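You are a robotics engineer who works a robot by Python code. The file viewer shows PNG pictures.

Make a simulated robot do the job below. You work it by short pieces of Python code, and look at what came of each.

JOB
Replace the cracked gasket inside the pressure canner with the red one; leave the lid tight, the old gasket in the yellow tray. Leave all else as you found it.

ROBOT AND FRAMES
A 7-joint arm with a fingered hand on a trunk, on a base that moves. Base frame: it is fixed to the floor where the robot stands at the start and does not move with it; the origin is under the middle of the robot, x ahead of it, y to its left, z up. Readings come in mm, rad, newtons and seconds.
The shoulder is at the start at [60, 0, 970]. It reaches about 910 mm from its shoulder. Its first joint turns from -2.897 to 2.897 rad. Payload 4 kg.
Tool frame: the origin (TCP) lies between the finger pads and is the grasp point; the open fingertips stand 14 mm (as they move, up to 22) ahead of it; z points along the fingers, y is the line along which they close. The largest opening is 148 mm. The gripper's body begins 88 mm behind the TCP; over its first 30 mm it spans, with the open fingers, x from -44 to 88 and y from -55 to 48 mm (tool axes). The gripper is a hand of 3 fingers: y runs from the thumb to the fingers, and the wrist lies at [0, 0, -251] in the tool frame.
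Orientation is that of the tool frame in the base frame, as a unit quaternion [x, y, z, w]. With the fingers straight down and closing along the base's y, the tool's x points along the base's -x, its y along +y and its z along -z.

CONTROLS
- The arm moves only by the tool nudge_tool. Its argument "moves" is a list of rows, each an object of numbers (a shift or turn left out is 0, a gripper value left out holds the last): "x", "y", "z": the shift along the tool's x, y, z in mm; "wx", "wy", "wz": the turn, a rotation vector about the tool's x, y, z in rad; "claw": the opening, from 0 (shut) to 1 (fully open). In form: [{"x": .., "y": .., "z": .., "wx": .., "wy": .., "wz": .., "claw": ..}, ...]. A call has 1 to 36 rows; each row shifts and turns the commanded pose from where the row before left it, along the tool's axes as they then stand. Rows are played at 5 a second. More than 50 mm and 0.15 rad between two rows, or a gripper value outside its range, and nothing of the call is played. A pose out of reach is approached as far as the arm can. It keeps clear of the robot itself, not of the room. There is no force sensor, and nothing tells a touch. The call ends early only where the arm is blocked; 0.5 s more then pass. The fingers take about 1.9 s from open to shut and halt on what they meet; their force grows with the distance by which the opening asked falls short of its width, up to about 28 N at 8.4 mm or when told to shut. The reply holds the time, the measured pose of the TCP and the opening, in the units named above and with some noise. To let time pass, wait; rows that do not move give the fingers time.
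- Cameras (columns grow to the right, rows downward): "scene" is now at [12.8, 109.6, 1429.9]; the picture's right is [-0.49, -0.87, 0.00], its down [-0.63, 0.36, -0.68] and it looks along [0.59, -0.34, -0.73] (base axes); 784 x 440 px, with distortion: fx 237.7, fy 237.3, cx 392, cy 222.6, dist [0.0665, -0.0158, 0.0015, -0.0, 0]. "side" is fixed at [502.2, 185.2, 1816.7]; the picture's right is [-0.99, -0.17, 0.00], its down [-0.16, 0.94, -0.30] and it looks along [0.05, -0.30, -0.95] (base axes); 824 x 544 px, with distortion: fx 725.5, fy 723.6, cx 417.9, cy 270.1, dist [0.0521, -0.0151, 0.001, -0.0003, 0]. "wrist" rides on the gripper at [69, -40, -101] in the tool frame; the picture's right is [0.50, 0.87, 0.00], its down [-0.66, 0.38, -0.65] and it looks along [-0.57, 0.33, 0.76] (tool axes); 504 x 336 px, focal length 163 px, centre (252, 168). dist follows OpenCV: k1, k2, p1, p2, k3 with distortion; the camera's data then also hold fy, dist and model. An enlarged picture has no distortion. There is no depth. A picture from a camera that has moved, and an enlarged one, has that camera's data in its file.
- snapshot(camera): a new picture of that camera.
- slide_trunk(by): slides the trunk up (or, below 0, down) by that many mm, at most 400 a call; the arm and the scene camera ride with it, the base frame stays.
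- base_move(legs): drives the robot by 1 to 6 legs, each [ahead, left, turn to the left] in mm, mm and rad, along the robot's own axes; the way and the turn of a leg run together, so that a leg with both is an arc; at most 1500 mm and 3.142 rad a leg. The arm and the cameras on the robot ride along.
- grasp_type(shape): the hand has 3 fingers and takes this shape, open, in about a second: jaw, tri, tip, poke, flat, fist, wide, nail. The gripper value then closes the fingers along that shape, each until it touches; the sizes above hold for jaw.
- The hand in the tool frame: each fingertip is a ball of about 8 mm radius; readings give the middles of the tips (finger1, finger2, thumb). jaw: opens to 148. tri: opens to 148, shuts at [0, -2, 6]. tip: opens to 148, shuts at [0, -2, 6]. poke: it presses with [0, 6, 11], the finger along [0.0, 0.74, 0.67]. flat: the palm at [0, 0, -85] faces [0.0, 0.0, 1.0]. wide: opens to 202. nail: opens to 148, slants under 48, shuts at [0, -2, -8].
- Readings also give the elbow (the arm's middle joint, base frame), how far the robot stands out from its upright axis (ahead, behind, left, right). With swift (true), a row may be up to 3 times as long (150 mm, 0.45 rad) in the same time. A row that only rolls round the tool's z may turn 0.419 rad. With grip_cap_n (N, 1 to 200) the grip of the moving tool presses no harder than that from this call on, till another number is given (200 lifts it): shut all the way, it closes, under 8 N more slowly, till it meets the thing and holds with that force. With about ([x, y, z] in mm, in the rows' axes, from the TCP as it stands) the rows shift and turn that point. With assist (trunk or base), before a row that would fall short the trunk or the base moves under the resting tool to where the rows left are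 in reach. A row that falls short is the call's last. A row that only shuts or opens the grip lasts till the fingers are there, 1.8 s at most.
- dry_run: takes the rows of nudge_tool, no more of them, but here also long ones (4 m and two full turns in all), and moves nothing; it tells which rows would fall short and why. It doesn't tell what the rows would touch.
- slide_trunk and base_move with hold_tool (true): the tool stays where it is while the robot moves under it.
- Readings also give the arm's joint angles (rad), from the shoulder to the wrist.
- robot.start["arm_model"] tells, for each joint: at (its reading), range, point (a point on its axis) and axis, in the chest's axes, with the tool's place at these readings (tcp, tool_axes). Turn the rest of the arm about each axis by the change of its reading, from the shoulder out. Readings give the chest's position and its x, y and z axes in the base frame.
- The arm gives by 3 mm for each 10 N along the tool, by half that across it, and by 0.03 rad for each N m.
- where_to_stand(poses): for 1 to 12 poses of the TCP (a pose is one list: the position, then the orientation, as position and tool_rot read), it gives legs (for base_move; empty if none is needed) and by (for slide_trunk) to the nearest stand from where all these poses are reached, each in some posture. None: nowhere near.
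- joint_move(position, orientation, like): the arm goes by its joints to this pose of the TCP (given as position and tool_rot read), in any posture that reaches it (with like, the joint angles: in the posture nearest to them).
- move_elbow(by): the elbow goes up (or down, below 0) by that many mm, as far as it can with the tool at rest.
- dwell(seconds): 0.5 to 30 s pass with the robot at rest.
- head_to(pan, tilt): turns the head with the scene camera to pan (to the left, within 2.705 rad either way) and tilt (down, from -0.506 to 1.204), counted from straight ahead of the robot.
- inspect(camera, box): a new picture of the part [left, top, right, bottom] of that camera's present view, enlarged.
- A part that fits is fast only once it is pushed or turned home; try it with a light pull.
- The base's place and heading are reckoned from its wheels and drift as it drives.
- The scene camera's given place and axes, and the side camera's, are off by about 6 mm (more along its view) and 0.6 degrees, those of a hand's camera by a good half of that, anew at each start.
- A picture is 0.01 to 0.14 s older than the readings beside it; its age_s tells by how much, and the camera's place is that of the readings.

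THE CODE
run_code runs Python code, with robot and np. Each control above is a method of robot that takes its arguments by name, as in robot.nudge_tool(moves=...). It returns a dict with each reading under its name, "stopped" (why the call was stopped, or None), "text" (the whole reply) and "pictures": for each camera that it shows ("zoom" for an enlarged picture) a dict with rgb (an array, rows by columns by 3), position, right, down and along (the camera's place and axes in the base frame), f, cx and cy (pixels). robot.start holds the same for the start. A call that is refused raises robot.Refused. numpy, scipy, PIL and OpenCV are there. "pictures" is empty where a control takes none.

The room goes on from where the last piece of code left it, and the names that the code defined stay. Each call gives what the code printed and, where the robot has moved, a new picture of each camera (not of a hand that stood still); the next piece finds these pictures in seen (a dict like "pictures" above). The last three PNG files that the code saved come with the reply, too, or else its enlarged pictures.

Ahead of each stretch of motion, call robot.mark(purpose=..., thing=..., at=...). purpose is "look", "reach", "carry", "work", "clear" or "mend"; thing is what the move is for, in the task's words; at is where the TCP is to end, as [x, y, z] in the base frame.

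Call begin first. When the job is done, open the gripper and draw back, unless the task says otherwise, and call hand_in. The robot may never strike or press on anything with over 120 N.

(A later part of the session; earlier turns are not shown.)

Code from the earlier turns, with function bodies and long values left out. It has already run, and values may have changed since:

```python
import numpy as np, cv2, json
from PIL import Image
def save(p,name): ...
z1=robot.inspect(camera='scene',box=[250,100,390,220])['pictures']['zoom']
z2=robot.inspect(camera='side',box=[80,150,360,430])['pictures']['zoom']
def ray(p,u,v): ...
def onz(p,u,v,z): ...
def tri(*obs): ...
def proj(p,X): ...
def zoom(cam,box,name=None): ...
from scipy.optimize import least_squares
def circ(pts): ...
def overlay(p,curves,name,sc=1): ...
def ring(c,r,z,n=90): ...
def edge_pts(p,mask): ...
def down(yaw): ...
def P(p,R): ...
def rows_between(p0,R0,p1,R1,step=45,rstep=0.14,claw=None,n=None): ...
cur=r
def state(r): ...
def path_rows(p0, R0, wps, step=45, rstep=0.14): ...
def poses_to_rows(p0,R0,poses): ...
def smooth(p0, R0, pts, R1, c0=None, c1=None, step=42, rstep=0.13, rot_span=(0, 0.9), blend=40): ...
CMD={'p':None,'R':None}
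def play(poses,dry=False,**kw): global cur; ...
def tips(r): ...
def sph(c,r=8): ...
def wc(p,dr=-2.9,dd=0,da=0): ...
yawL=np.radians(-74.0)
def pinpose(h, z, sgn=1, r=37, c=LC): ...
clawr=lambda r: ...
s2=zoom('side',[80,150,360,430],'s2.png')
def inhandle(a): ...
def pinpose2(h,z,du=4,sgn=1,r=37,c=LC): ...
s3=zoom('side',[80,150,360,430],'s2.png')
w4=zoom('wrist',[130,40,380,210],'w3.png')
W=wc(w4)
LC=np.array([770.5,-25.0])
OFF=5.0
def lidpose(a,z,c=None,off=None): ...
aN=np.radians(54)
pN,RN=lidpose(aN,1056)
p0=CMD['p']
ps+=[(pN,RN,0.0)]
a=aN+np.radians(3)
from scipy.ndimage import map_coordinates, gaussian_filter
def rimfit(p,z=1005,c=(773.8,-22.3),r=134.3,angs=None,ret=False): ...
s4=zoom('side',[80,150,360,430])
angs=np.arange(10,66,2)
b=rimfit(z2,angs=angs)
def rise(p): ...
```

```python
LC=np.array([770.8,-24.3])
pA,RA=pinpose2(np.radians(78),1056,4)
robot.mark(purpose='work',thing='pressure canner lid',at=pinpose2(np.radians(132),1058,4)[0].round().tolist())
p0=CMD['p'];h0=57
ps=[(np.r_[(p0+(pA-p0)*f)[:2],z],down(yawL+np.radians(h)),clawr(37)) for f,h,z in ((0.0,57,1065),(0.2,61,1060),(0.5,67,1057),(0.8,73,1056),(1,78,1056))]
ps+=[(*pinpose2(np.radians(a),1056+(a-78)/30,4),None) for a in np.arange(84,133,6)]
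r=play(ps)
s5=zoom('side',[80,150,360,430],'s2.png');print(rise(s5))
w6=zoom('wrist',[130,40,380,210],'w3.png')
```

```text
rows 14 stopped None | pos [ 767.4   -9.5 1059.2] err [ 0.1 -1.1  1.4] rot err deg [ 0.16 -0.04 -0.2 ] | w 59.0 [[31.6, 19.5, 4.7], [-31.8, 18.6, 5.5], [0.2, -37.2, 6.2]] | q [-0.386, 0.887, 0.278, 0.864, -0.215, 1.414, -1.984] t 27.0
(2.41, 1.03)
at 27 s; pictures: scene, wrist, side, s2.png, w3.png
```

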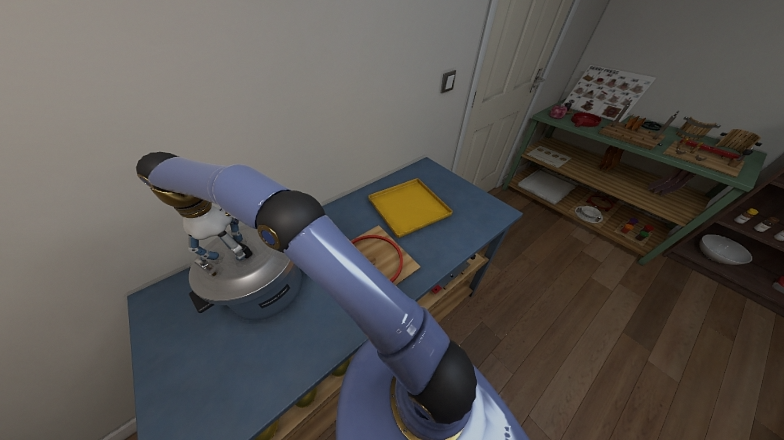

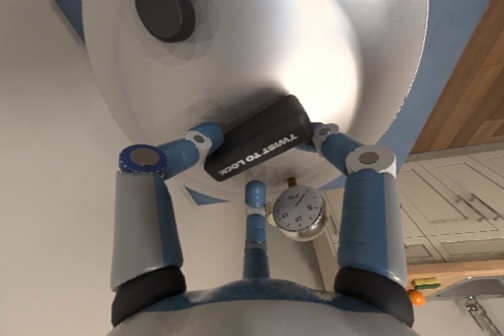

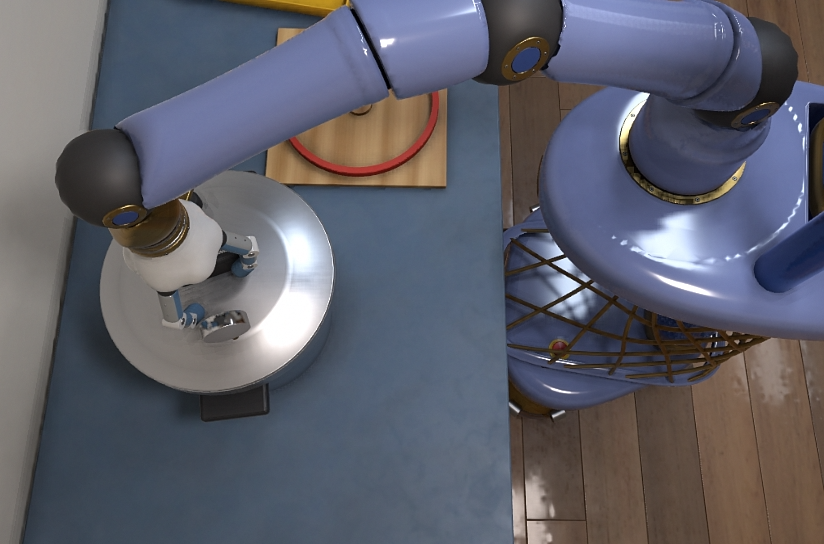

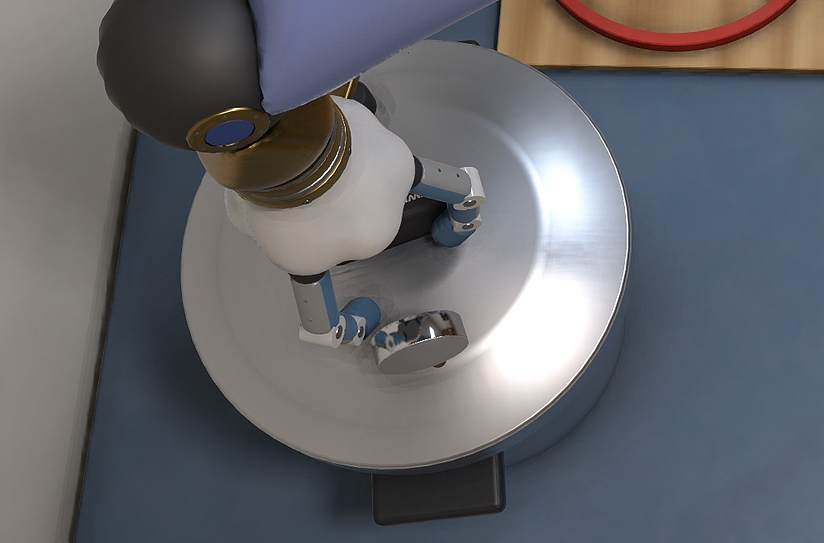

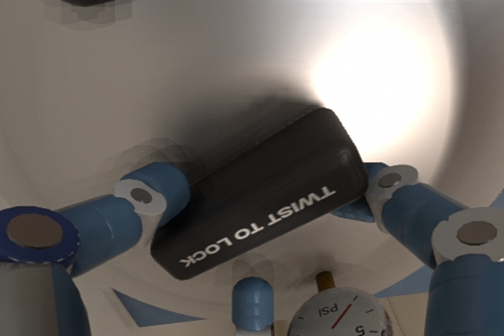

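```python
def rimprof(p,angs,z=1005,c=(773.8,-22.3),r=134.3):
    g=gaussian_filter(np.asarray(p['rgb']).astype(float).mean(2),0.6)
    out=[]
    rr=np.arange(r-6,r+6,0.05)
    for a in np.radians(angs):
        acc=0
        for da in np.radians(np.linspace(-3,3,13)):
            X=np.stack([c[0]+rr*np.cos(a+da),c[1]+rr*np.sin(a+da),z+0*rr],1);uv=proj(p,X)
            acc=acc+map_coordinates(g,[uv[:,1],uv[:,0]],order=1)
        out.append(np.gradient(gaussian_filter(acc/13,3)))
    return np.array(out)
A2=np.array([10,25,40,55,70,100,115,130,145,160,175,190,205,220,235,250,265])
ref=rimprof(z2,A2)
def shifts(p):
    pr=rimprof(p,A2);res=[]
    for a,b_ in zip(pr,ref):
        cc=np.correlate(a,b_,'full');res.append((np.argmax(cc)-len(a)+1)*0.05)
    return np.array(res)
def fitlid(p):
    d=shifts(p);a=np.radians(A2);X=np.stack([773.8+134.3*np.cos(a),-22.3+134.3*np.sin(a)],1)-z2['position'][:2]
    k=(X[:,0]*np.cos(a)+X[:,1]*np.sin(a))/(1816.7-1005)
    M=np.stack([np.cos(a),np.sin(a),k],1)
    s=least_squares(lambda q:M@q-d,[0,0,0],loss='soft_l1',f_scale=0.1)
    s1=least_squares(lambda q:k*q[0]-d,[0],loss='soft_l1',f_scale=0.1)
    return d.round(2),'dx,dy,dz',s.x.round(2),'dz only',s1.x.round(2),np.median(np.abs(s1.fun)).round(2)
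for nm,p in (('24',s2),('54',s3),('pull',s4),('106',s5)): print(nm,*fitlid(p))
e6=zoom('scene',[185,255,275,315],'e1.png')
e7=zoom('side',[150,330,350,440],'e2.png')
```

```text
24 [ 0.35  0.3   0.2   0.1   0.   -0.1  -0.2  -0.2  -0.2  -0.2  -0.15 -0.1
  0.    0.1   0.15  0.25  0.25] dx,dy,dz [ 0.   -0.01  0.77] dz only [0.79] 0.01
54 [ 0.8   0.65  0.45  0.25  0.05 -0.25 -0.4  -0.45 -0.45 -0.45 -0.35 -0.25
 -0.05  0.15  0.35  0.55  0.65] dx,dy,dz [ 0.01 -0.02  1.76] dz only [1.8] 0.02
pull [ 0.8   0.65  0.4   0.25  0.   -0.2  -0.4  -0.45 -0.45 -0.45 -0.35 -0.2
 -0.05  0.15  0.35  0.6   0.65] dx,dy,dz [-0.   -0.02  1.76] dz only [1.78] 0.02
106 [ 1.4   1.    0.55  0.2  -0.3  -0.9  -1.1  -1.15 -1.1  -1.   -0.7  -0.45
  0.    0.4   0.9   1.3   1.65] dx,dy,dz [ 0.11 -0.45  3.06] dz only [4.06] 0.15
at 27 s; pictures: e1.png, e2.png
```

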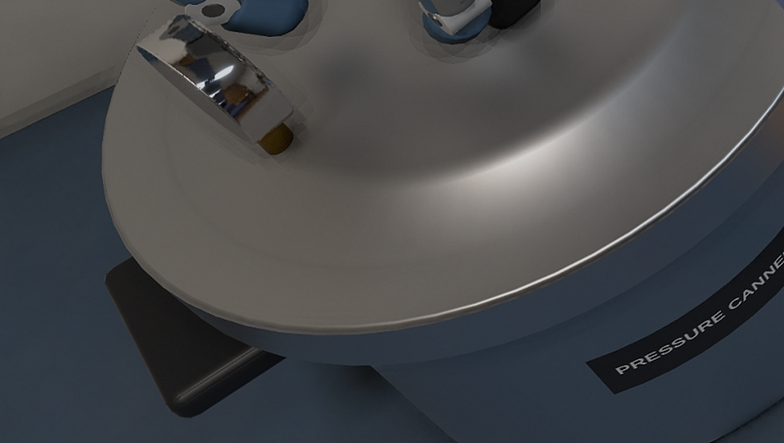

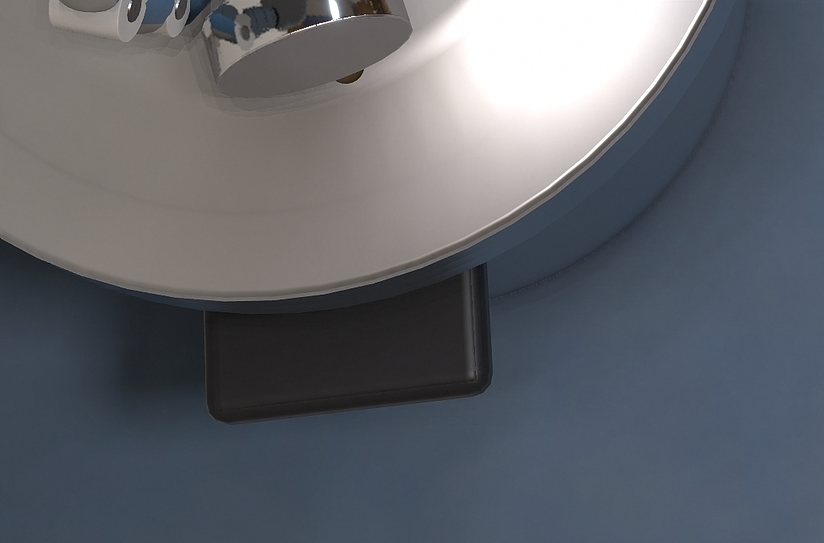

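```python
W=wc(w6)
A=onz(W,333,192,1073);B=onz(W,184,263,1073);aL=np.degrees(np.arctan2(*(A-B)[1::-1]))%360-104.3;print(((A+B)/2).round(1),np.linalg.norm(A-B),aL)
for z in (970,975,980): print('skirt',z,circ([onz(z1,u,v,z) for u,v in [(250,282),(290,298),(330,303),(400,295),(460,275),(500,248)]]),circ([onz(e6,u,v,z) for u,v in [(230,340),(290,360),(360,365),(450,353),(560,312),(660,254),(740,185)]]))
aN=np.radians(105.5)
pN,RN=lidpose(aN,1053.5,c=[770.8,-24.7],off=11)
robot.mark(purpose='reach',thing='pressure canner lid',at=pN.round().tolist())
p0=CMD['p']
ps=[(p0+(pN-p0)*f,down(yawL+np.radians(132)+(aN-np.radians(132))*g),0.42) for f,g in ((0.15,0.2),(0.45,0.48),(0.78,0.76),(1,1))]
ps+=[(pN,RN,0.0)]
r=play(ps)
w7=zoom('wrist',[130,40,380,210],'w2.png')
robot.mark(purpose='carry',thing='pressure canner lid',at=[529,159,890])
r=play([(pN+[0,0,dz],RN,None) for dz in (3,8,14,20)])
s6=zoom('side',[80,150,360,430],'s2.png');print(*fitlid(s6))
w8=zoom('wrist',[130,40,380,210],'w3.png')
```

```text
[ 769.5  -23.  1073. ] 57.5613013514022 104.3148383822671
skirt 970 (array([790.7, -25.1, 138.9]), 0.69) (array([778.3, -10. , 135.2]), 0.43)
skirt 975 (array([782.3, -23.7, 137.4]), 0.68) (array([773.6, -11.4, 134.1]), 0.43)
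skirt 980 (array([773.8, -22.2, 135.9]), 0.68) (array([768.9, -12.8, 133.1]), 0.43)
rows 5 stopped None | pos [ 764.8  -14.9 1055.1] err [-0.3  0.4  1.6] rot err deg [ 0.14 -0.08  0.08] | w 21.7 [[9.0, 7.0, 6.9], [-12.0, 7.1, 5.5], [-0.1, -29.3, 6.6]] | q [-0.405, 0.855, 0.199, 0.925, -0.15, 1.372, -1.559] t 30.4
rows 4 stopped None | pos [ 766.   -15.6 1075.3] err [ 0.9 -0.3  1.8] rot err deg [0.22 0.06 0.08] | w 20.4 [[4.1, 6.4, 4.5], [-5.6, 5.7, 3.8], [0.0, -25.6, 5.8]] | q [-0.407, 0.848, 0.201, 0.871, -0.148, 1.433, -1.562] t 32.1
[-6.2  -6.    5.65  3.45  0.5  -4.35 -5.9  -4.15 -4.3  -5.9  -4.9  -3.15
 -0.95  1.5   4.    4.6  -6.  ] dx,dy,dz [ 1.87 -2.35 10.21] dz only [16.93] 1.12
at 32 s; pictures: scene, wrist, side, w2.png, s2.png, w3.png
```

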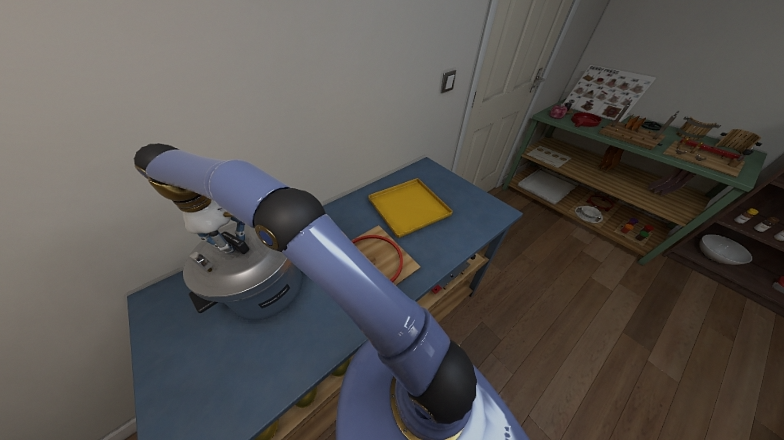

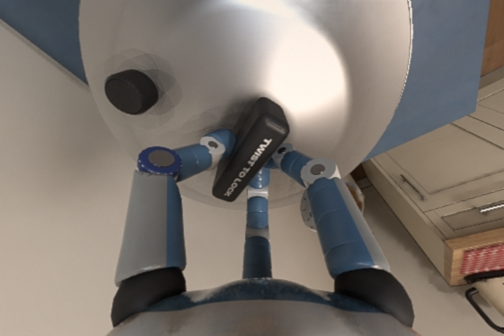

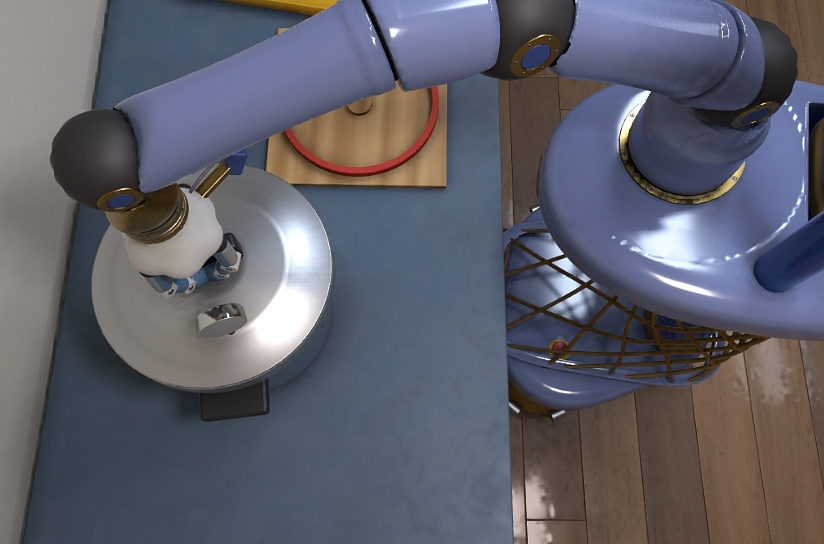

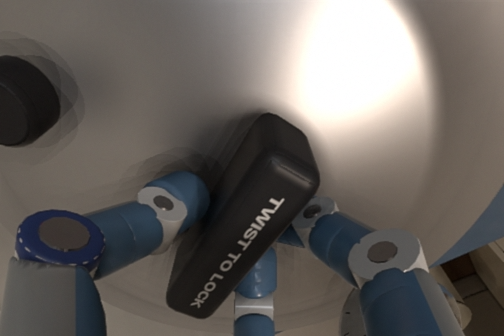

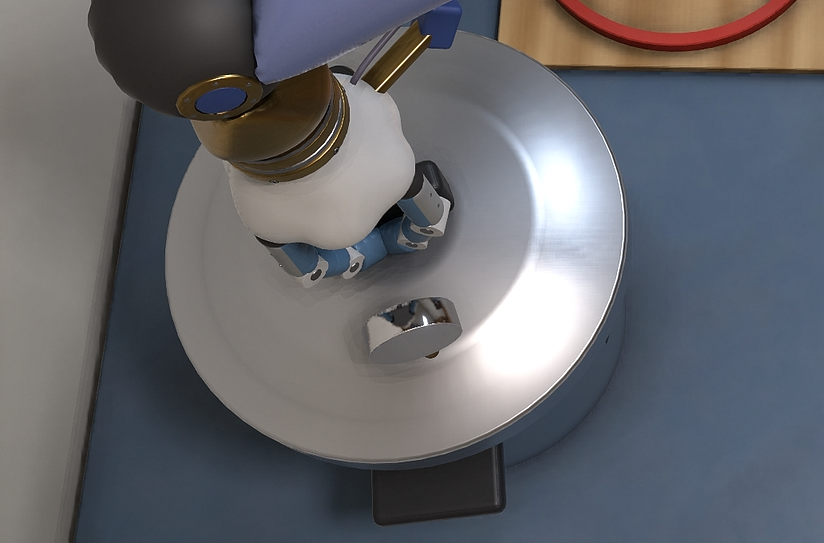

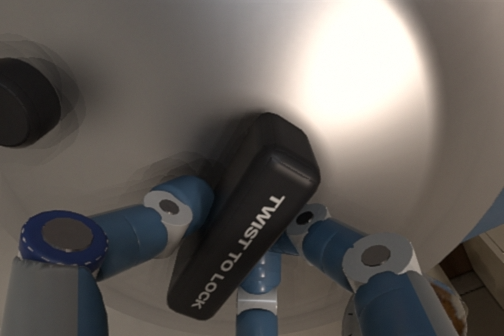

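```python
LIDOFF=pN[:2]-np.array([770.8,-24.7]);pLift=pN.copy();RLift=RN
PK=np.array([529.0,159.0]);pk=PK+LIDOFF
robot.mark(purpose='carry',thing='pressure canner lid',at=[round(pk[0]),round(pk[1]),884])
ps=smooth(CMD['p'],CMD['R'],[[pN[0],pN[1],1106],[pk[0],pk[1],1102],[pk[0],pk[1],896]],RN,step=32)
print(len(ps),play(ps,dry=True))
r=play(ps)
o1=zoom('side',[80,150,360,430],'s2.png')
o2=zoom('scene',[110,230,310,420],'e1.png')
```

```text
18 every row is in reach
fingertips at the last pose, as now bent (base frame): [[517.0, 171.0, 892.0], [525.0, 176.0, 893.0], [537.0, 145.0, 891.0]]
rows 18 stopped None | pos [523.3 168.9 896. ] err [0.  0.5 0. ] rot err deg [0.22 0.06 0.08] | w 20.4 [[4.7, 5.0, 5.8], [-5.2, 5.7, 2.8], [0.0, -26.2, 5.5]] | q [-0.883, 0.873, 0.216, 1.421, -0.213, 0.871, -0.962] t 36.2
at 36 s; pictures: scene, wrist, side, s2.png, e1.png
```

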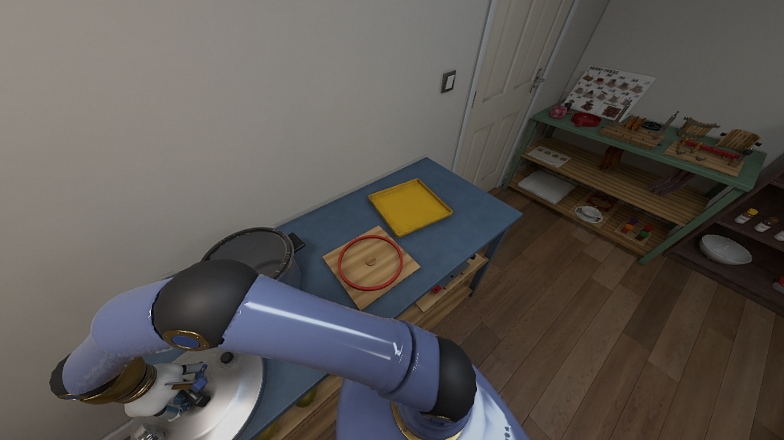

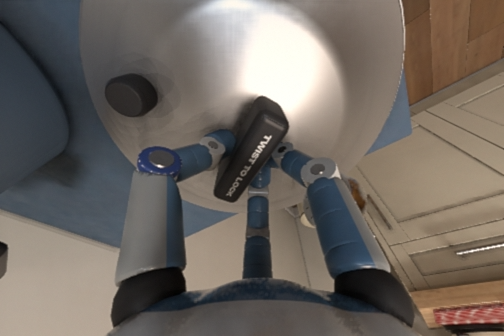

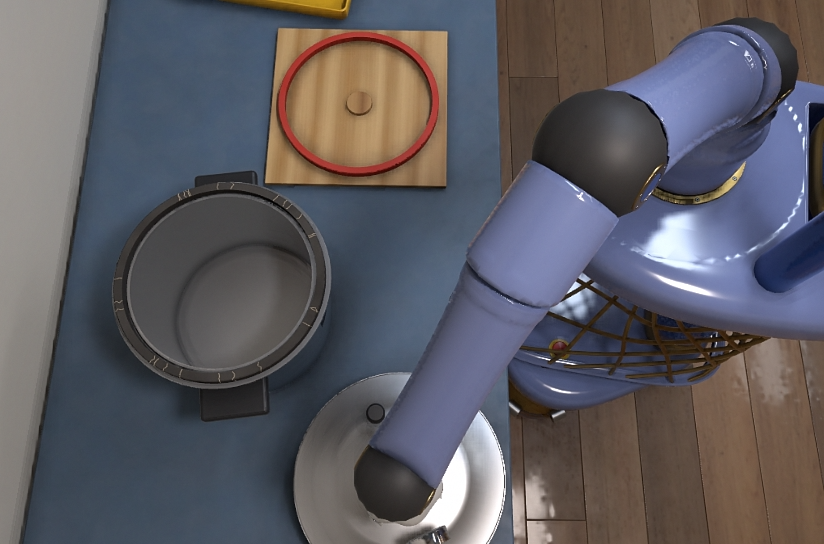

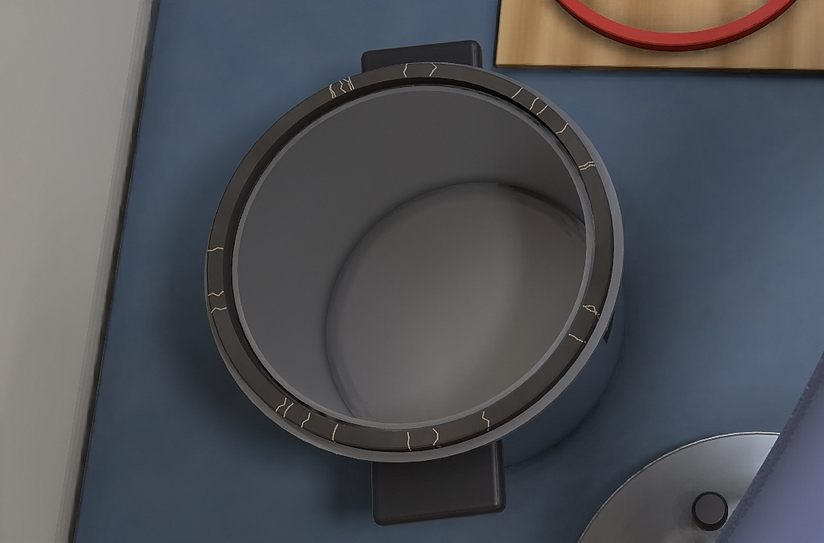

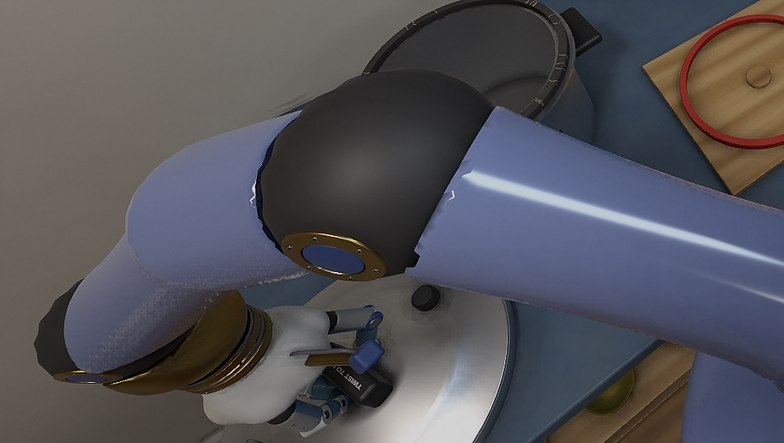

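```python
r=play([(np.r_[pk,z],RN,None) for z in (891,887,884,882)])
w9=zoom('wrist',[130,40,380,210])
f1=zoom('side',[105,235,185,325],'f1.png')
f2=zoom('side',[260,260,345,350],'f2.png')
f3=zoom('scene',[235,220,310,275],'f3.png')
overlay(w9,[],'w9.png')
```

```text
rows 4 stopped None | pos [522.8 167.1 889. ] err [-0.5 -1.3  7. ] rot err deg [ 0.25 -0.05  0.08] | w 21.3 [[5.6, 4.8, 5.3], [-5.2, 5.7, 2.8], [0.0, -26.2, 5.5]] | q [-0.887, 0.888, 0.213, 1.421, -0.218, 0.852, -0.956] t 37.3
at 37 s; pictures: scene, wrist, side, f2.png, f3.png, w9.png
```

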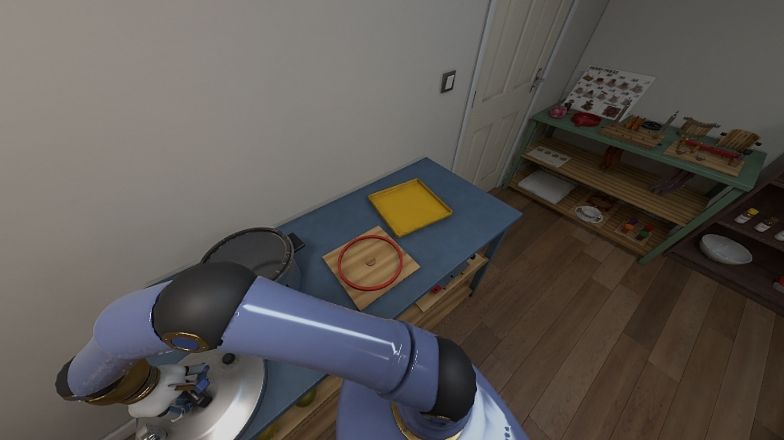

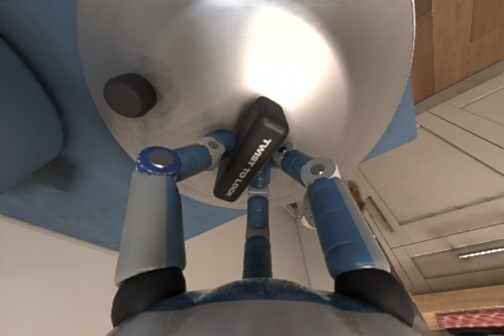

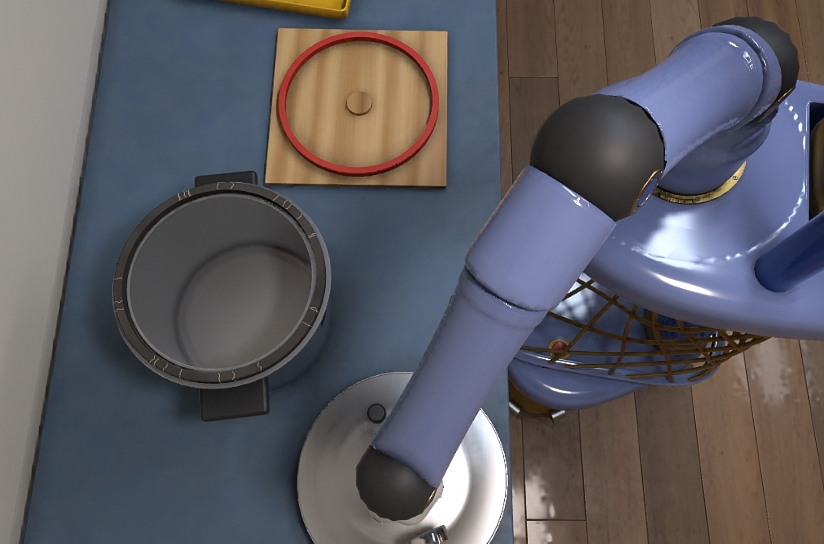

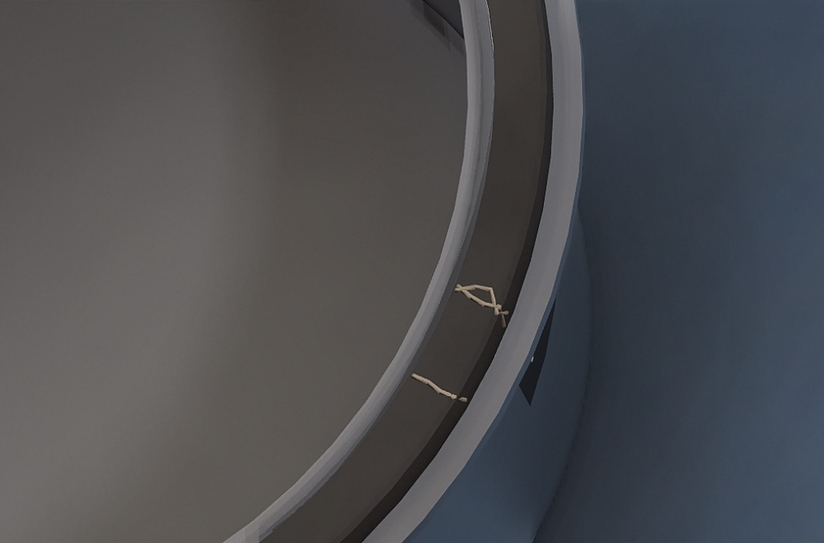

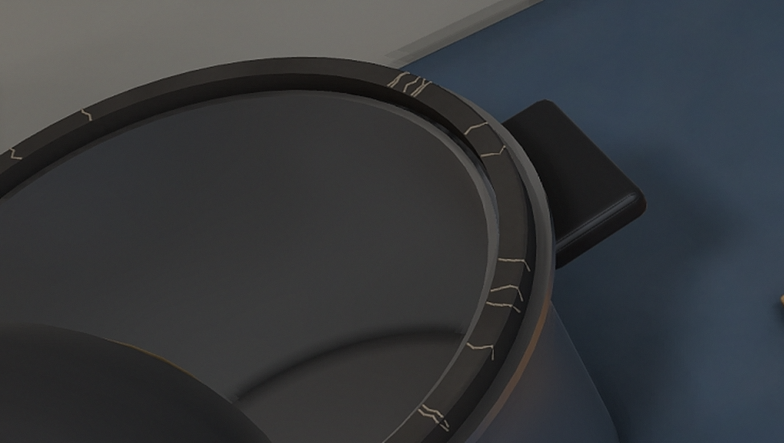

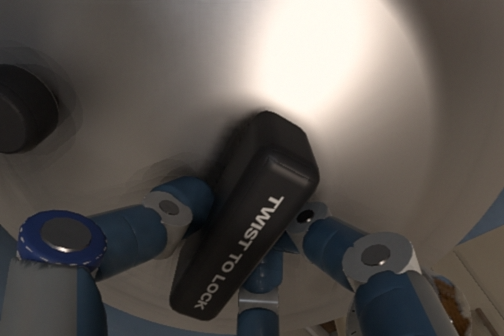

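```python
PARK_TCP=np.array(cur['position']);
g1=zoom('side',[160,170,320,270],'g1.png')
g2=zoom('side',[105,250,165,330],'g2.png')
g3=zoom('side',[180,350,270,400],'g3.png')
```

```text
at 37 s; pictures: g1.png, g2.png, g3.png
```

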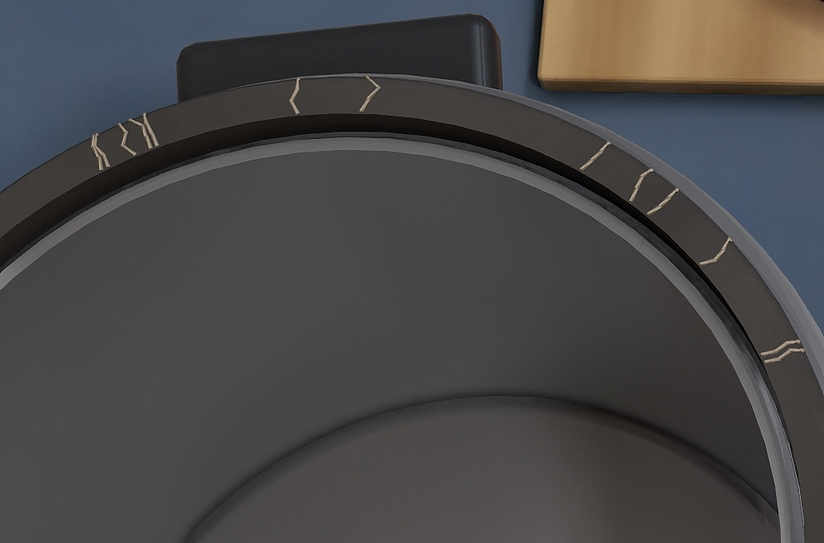

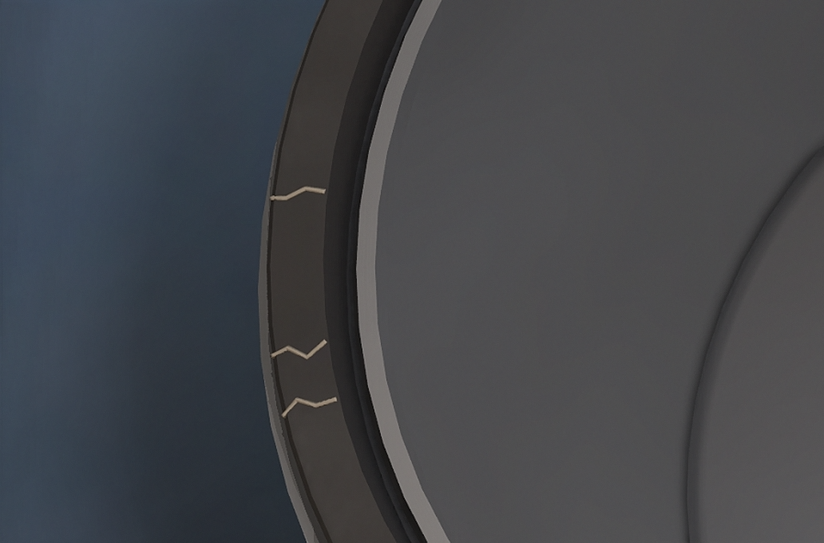

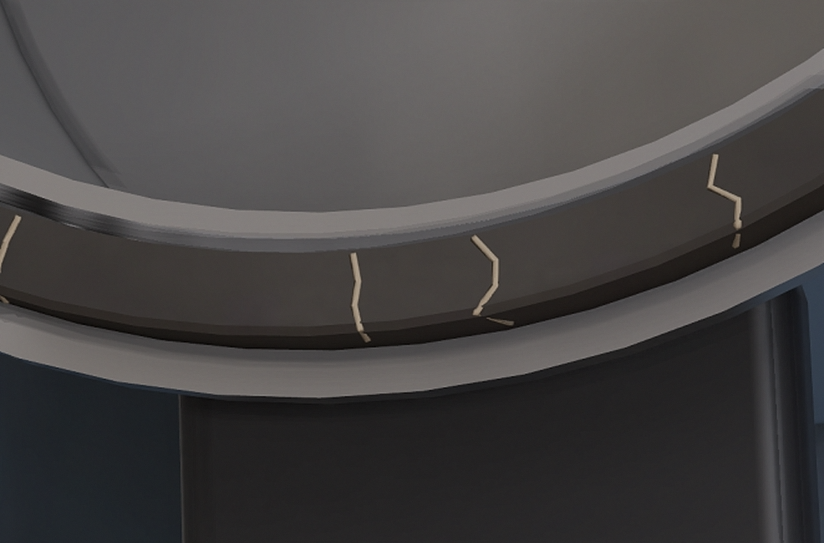

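```python
print('crack',tri((g1,297,113),(f3,465,134)),tri((g1,361,110),(f3,482,156)),tri((g1,582,168),(f3,499,260)),tri((g1,701,264),(f3,468,345)),tri((g2,325,191),(f3,90,120)))
def C(ptsl,z): return circ([onz(p,u,v,z) for p,u,v in ptsl])
gin=[(g2,325,240),(g2,330,140),(g2,337,400),(g2,350,60),(g3,352,252),(g3,473,236),(g3,716,150),(g3,19,215),(f2,494,60),(f2,460,285),(f2,412,375),(g1,330,113),(g1,582,168),(g1,700,264),(g1,108,168),(g1,762,357)]
gout=[(g2,267,260),(g2,274,150),(g2,280,418),(g3,330,335),(g3,738,230),(f2,546,60),(f2,505,314),(f2,462,400),(g1,330,77),(g1,610,142),(g1,733,239),(g1,95,135),(g1,802,345)]
lipin=[(g2,375,260),(g2,385,150),(g2,400,440),(g3,310,212),(g3,600,165),(g3,100,185),(f2,468,80),(f2,440,255),(f2,380,380),(g1,360,150),(g1,600,205),(g1,100,222),(g1,750,400)]
lipout=[(g2,357,260),(g2,367,150),(g2,380,440),(g3,310,238),(g3,600,190),(f2,481,80),(g1,360,138),(g1,100,208)]
rimout=[(g2,259,290),(g2,277,460),(g3,330,397),(g3,700,310),(f2,582,80),(f2,550,285),(f2,480,435),(g1,620,137),(g1,760,250),(g1,450,80)]
rimin=[(g3,330,350),(g3,700,264),(f2,553,80),(f2,522,285),(f2,450,430)]
for nm,pl in dict(gin=gin,gout=gout,lipin=lipin,lipout=lipout,rimout=rimout,rimin=rimin).items():
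    print(nm,[ (z,)+C(pl,z) for z in (990,1000)])
```

```text
crack (array([ 802.6, -130.9,  997.2]), [1.8, 1.8]) (array([ 788. , -134.3,  996.8]), [1.9, 1.9]) (array([ 733. , -128.3,  996.6]), [2.2, 2.2]) (array([ 700.1, -109.3,  996.1]), [2.5, 2.5]) (array([ 8.8220e+02, -1.0000e+00,  1.0008e+03]), [2.0, 2.0])
gin [(990, array([776.2, -25.1, 114.4]), 0.44), (1000, array([772.8, -22.5, 113. ]), 0.44)]
gout [(990, array([775.6, -24.4, 124.2]), 0.43), (1000, array([772.3, -21.9, 122.7]), 0.43)]
lipin [(990, array([773.6, -23.5, 107. ]), 0.98), (1000, array([770.3, -20.9, 105.7]), 0.97)]
lipout [(990, array([773.9, -22.6, 109.7]), 0.4), (1000, array([770.7, -20.1, 108.4]), 0.39)]
rimout [(990, array([772.5, -21.9, 127.8]), 0.37), (1000, array([769.2, -19.4, 126.3]), 0.37)]
rimin [(990, array([773.9, -23.3, 123.9]), 0.18), (1000, array([770.6, -20.8, 122.4]), 0.17)]
at 37 s; pictures: none, as the robot has not moved
```

```python
PC=np.array([771.0,-24.3])
def radial(c,ang,r): return np.array(c[:2])+r*np.array([np.cos(np.radians(ang)),np.sin(np.radians(ang))])
def ringR(ang): return down(np.radians(ang+180-90))   # tool y points to the ring's centre
angP=207.0
gp=radial(PC,angP,118-4.5);RG=ringR(angP)
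robot.mark(purpose='clear',thing='pressure canner lid',at=[round(pk[0]),round(pk[1]),950])
r=play([(np.r_[pk,886],RN,None),(np.r_[pk,887],RN,0.40),(np.r_[pk,888],RN,None)])
robot.mark(purpose='reach',thing='cracked gasket',at=[round(gp[0]),round(gp[1]),1003])
ps=smooth(CMD['p'],CMD['R'],[[pk[0],pk[1],975],[570,70,1050],[gp[0],gp[1],1045]],RG,rot_span=(0.2,0.97),rstep=0.145)
ps=[(p,R,0.40 if p[2]<1000 else 0.8) for p,R,c in ps]
print(len(ps),play(ps,dry=True))
r=play(ps)
k0=seen if False else None
```

```text
rows 3 stopped None | pos [521.7 167.2 888.1] err [-1.6 -1.2  0.1] rot err deg [0.22 0.06 0.08] | w 59.5 [[33.2, 19.4, 5.7], [-31.6, 17.9, 5.3], [-0.4, -37.0, 6.8]] | q [-0.887, 0.885, 0.213, 1.424, -0.218, 0.855, -0.956] t 39.7
17 every row is in reach
fingertips at the last pose, as now bent (base frame): [[672.0, -39.0, 1040.0], [700.0, -97.0, 1040.0], [637.0, -93.0, 1040.0]]
rows 17 stopped None | pos [ 670.6  -75.3 1046.2] err [0.7 0.5 1.2] rot err deg [-0.04  0.16  0.07] | w 117.4 [[58.2, 34.3, 6.4], [-57.3, 34.0, 6.1], [-0.3, -67.3, 5.7]] | q [-0.6, 0.487, -0.168, 1.592, 0.093, 1.073, -0.066] t 44.2
at 44 s; pictures: scene, wrist, side
```

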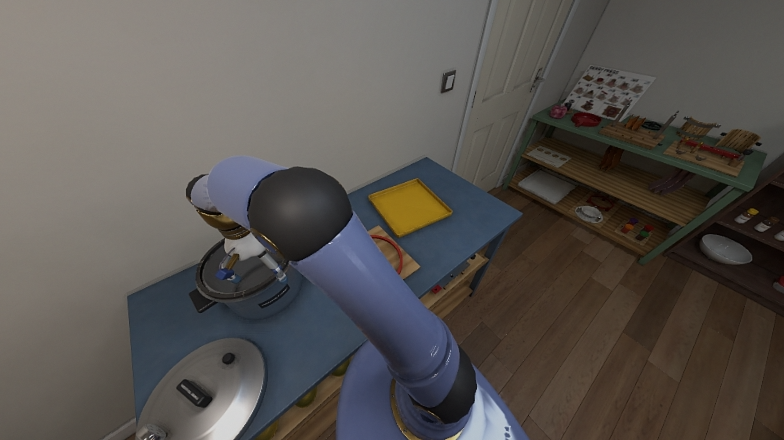

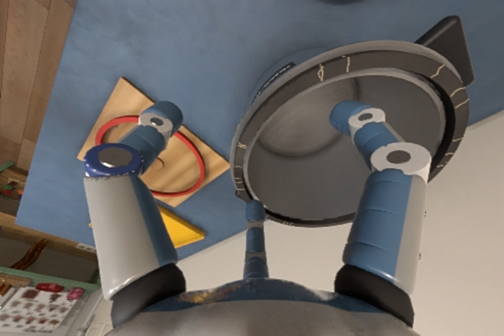

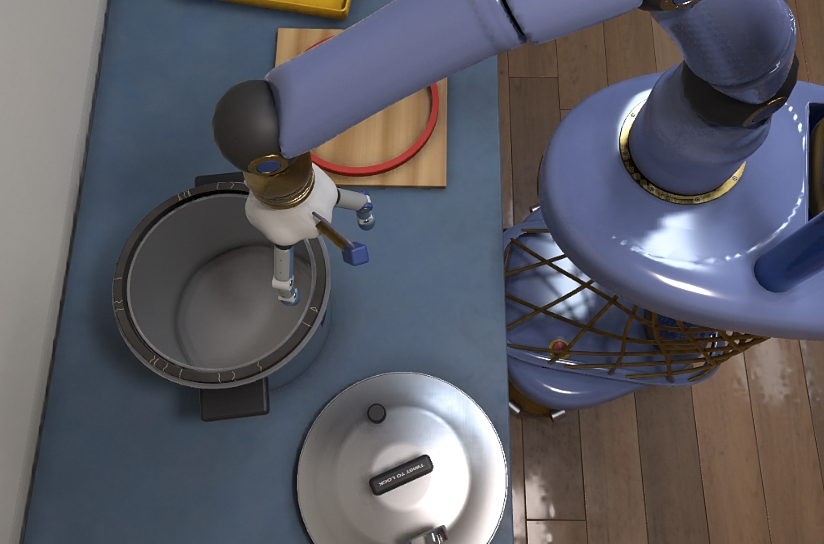

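```python
k0=seen['wrist']
def up(p,name,sc=2): Image.fromarray(cv2.resize(np.asarray(p['rgb']).astype(np.uint8),None,fx=sc,fy=sc,interpolation=cv2.INTER_CUBIC)).save(name)
k1=zoom('wrist',[220,60,370,160]);up(k1,'k1.png')
k2=zoom('wrist',[225,150,360,240]);up(k2,'k2.png')
k3=zoom('wrist',[340,30,490,180]);up(k3,'k3.png')
```

```text
at 44 s; pictures: k1.png, k2.png, k3.png
```

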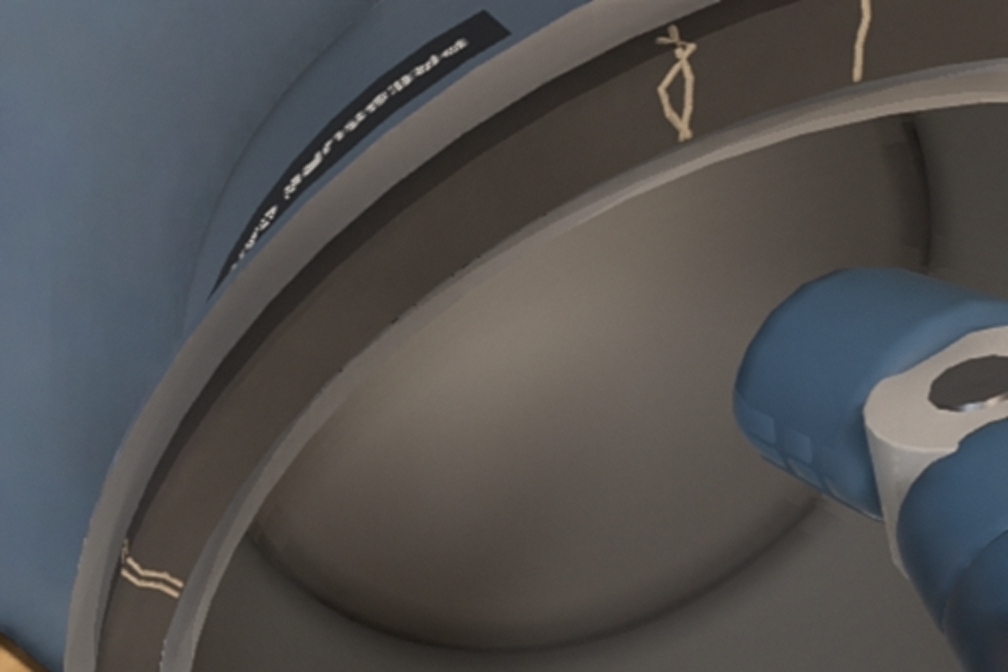

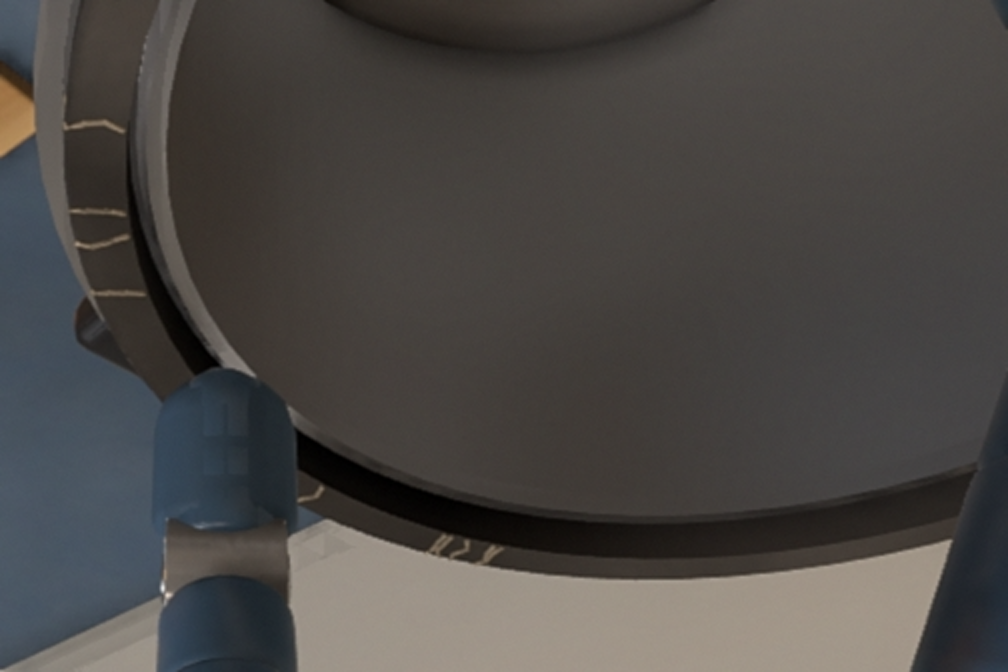

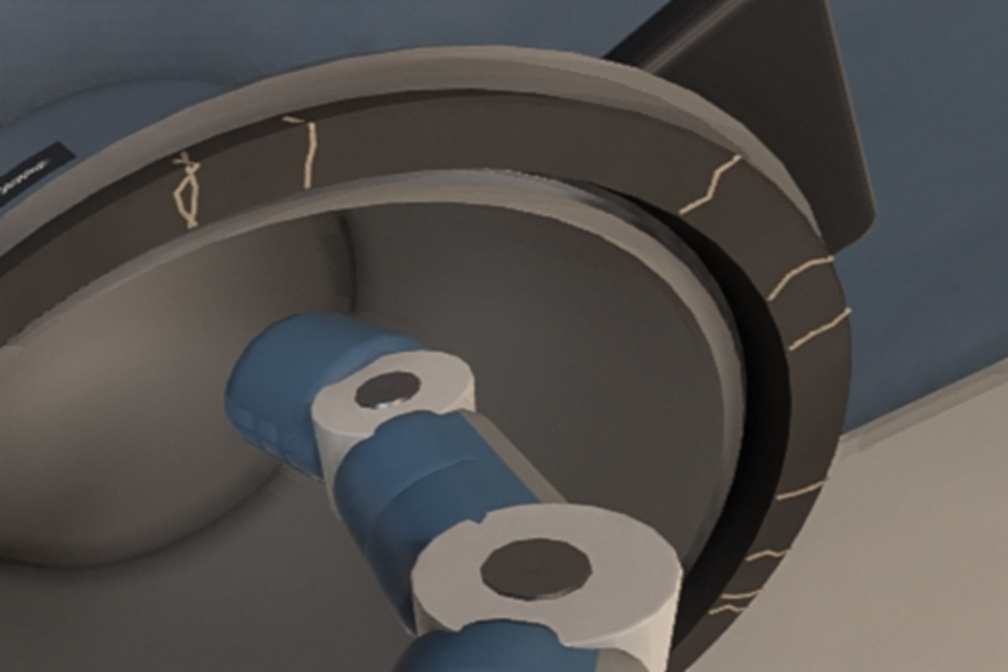

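```python
K1,K2,K3=wc(k1),wc(k2),wc(k3)
h=lambda L:[(p,(u-0.5)/2,(v-0.5)/2) for p,u,v in L]
win=h([(K1,684,142),(K1,857,82),(K1,460,273),(K1,342,370),(K1,182,596),(K2,127,135),(K2,128,222),(K2,147,296),(K2,440,535),(K2,502,547),(K2,660,559),(K2,900,524),(K3,308,189),(K3,500,170),(K3,681,212),(K3,770,298),(K3,790,350),(K3,777,497),(K3,747,558)])
wlip=h([(K2,400,480),(K2,560,517),(K2,660,523),(K2,800,510),(K2,950,477),(K3,745,400),(K3,730,500),(K3,715,280),(K2,190,310)])
wlipin=h([(K1,700,170),(K1,950,105),(K1,250,525),(K2,168,150),(K2,200,300),(K2,660,515),(K2,900,482),(K3,400,203),(K3,600,230),(K3,700,330),(K3,724,420)])
wrim=h([(K1,580,5),(K1,300,225),(K1,100,490),(K1,66,650),(K2,35,60),(K3,450,46),(K3,200,102),(K3,700,105)])
for nm,pl in dict(gin=win,lipout=wlip,lipin=wlipin,rim=wrim).items():
    print(nm,[(z,)+C(pl,z) for z in (988,992,996,1000)])
print(tri((K1,342,70.5),(f2,457,288)),tri((K1,428,40),(f2,413,376)),tri((K2,63,65),(g1,701,264)),tri((K3,340,106),(g3,716,155)),tri((K3,395,174),(g3,352,253)))
```

```text
gin [(988, array([788.3, -23.4, 123.9]), 0.98), (992, array([783.7, -23.7, 120.8]), 0.96), (996, array([779. , -24. , 117.7]), 0.93), (1000, array([774.4, -24.3, 114.6]), 0.91)]
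lipout [(988, array([778.9, -23.3, 115.4]), 0.33), (992, array([774.5, -23.6, 112.5]), 0.32), (996, array([770.1, -23.9, 109.6]), 0.32), (1000, array([765.7, -24.2, 106.7]), 0.31)]
lipin [(988, array([779.7, -24.2, 111.4]), 0.38), (992, array([775.3, -24.4, 108.5]), 0.37), (996, array([770.8, -24.7, 105.7]), 0.36), (1000, array([766.4, -25. , 102.9]), 0.35)]
rim [(988, array([774.5, -24.9, 130.4]), 0.61), (992, array([770.2, -25.2, 127.1]), 0.59), (996, array([765.9, -25.4, 123.8]), 0.58), (1000, array([761.6, -25.7, 120.5]), 0.56)]
(array([662. ,  -4.6, 997.9]), [0.6, 0.6]) (array([666.4,  14.1, 998.8]), [0.5, 0.5]) (array([ 699.8, -110.3, 1002.8]), [1.3, 1.3]) (array([ 705.4,   67.9, 1001.2]), [0.7, 0.7]) (array([ 746.3,   87. , 1001.7]), [0.8, 0.8])
at 44 s; pictures: none, as the robot has not moved
```

```python
PC=np.array([771.5,-24.4])
gp=radial(PC,angP,118-5.0)
robot.mark(purpose='reach',thing='cracked gasket',at=[round(gp[0]),round(gp[1]),996])
r=robot.grasp_type(shape='nail');print(r['text'])
cl=24/147.8
ps=[(np.r_[gp,z],RG,cl) for z in (1043,1040,1037,1034,1031,1028,1024,1020,1016,1013)]
r=play(ps)
k4=zoom('wrist',[190,80,330,200]);up(k4,'k1.png')
k5=zoom('side',[260,200,370,290],'k2.png')
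k6=zoom('scene',[215,250,305,310],'k3.png')
```

```text
time_s: 45.1
position: [670.6, -75.5, 1046.2]
tool_rot: [0.522, 0.853, -0.001, -0.001]
width: 146.9
shape: nail
fingertips: [[71.0, 41.7, 5.6], [-71.6, 41.1, 6.0], [0.0, -82.6, 5.6]]
joint angles: [-0.6, 0.485, -0.168, 1.592, 0.093, 1.073, -0.066]
elbow: [394.1, -196.7, 1420.0]
trunk travel left (down, up): [-575.0, 15.0]
robot x, y, heading: [172.3, -298.7, -0.003]
stands out: [575.0, 338.0, 318.0, 320.0]
chest position: [175.3, -298.9, 1139.1]
chest axes: [[1.0, -0.0025, -0.0001], [0.0025, 1.0, -0.0001], [0.0001, 0.0001, 1.0]]
head pan, tilt: [-0.517, 0.819]
rows 10 stopped None | pos [ 670.8  -76.1 1013.7] err [-0.  -0.4  0.7] rot err deg [-0.04  0.16  0.07] | w 26.4 [[17.4, 9.5, -8.1], [-16.6, 9.3, -7.8], [0.2, -22.6, -7.8]] | q [-0.593, 0.529, -0.159, 1.63, 0.099, 0.993, -0.072] t 47.5
at 47 s; pictures: scene, wrist, side, k1.png, k2.png, k3.png
```

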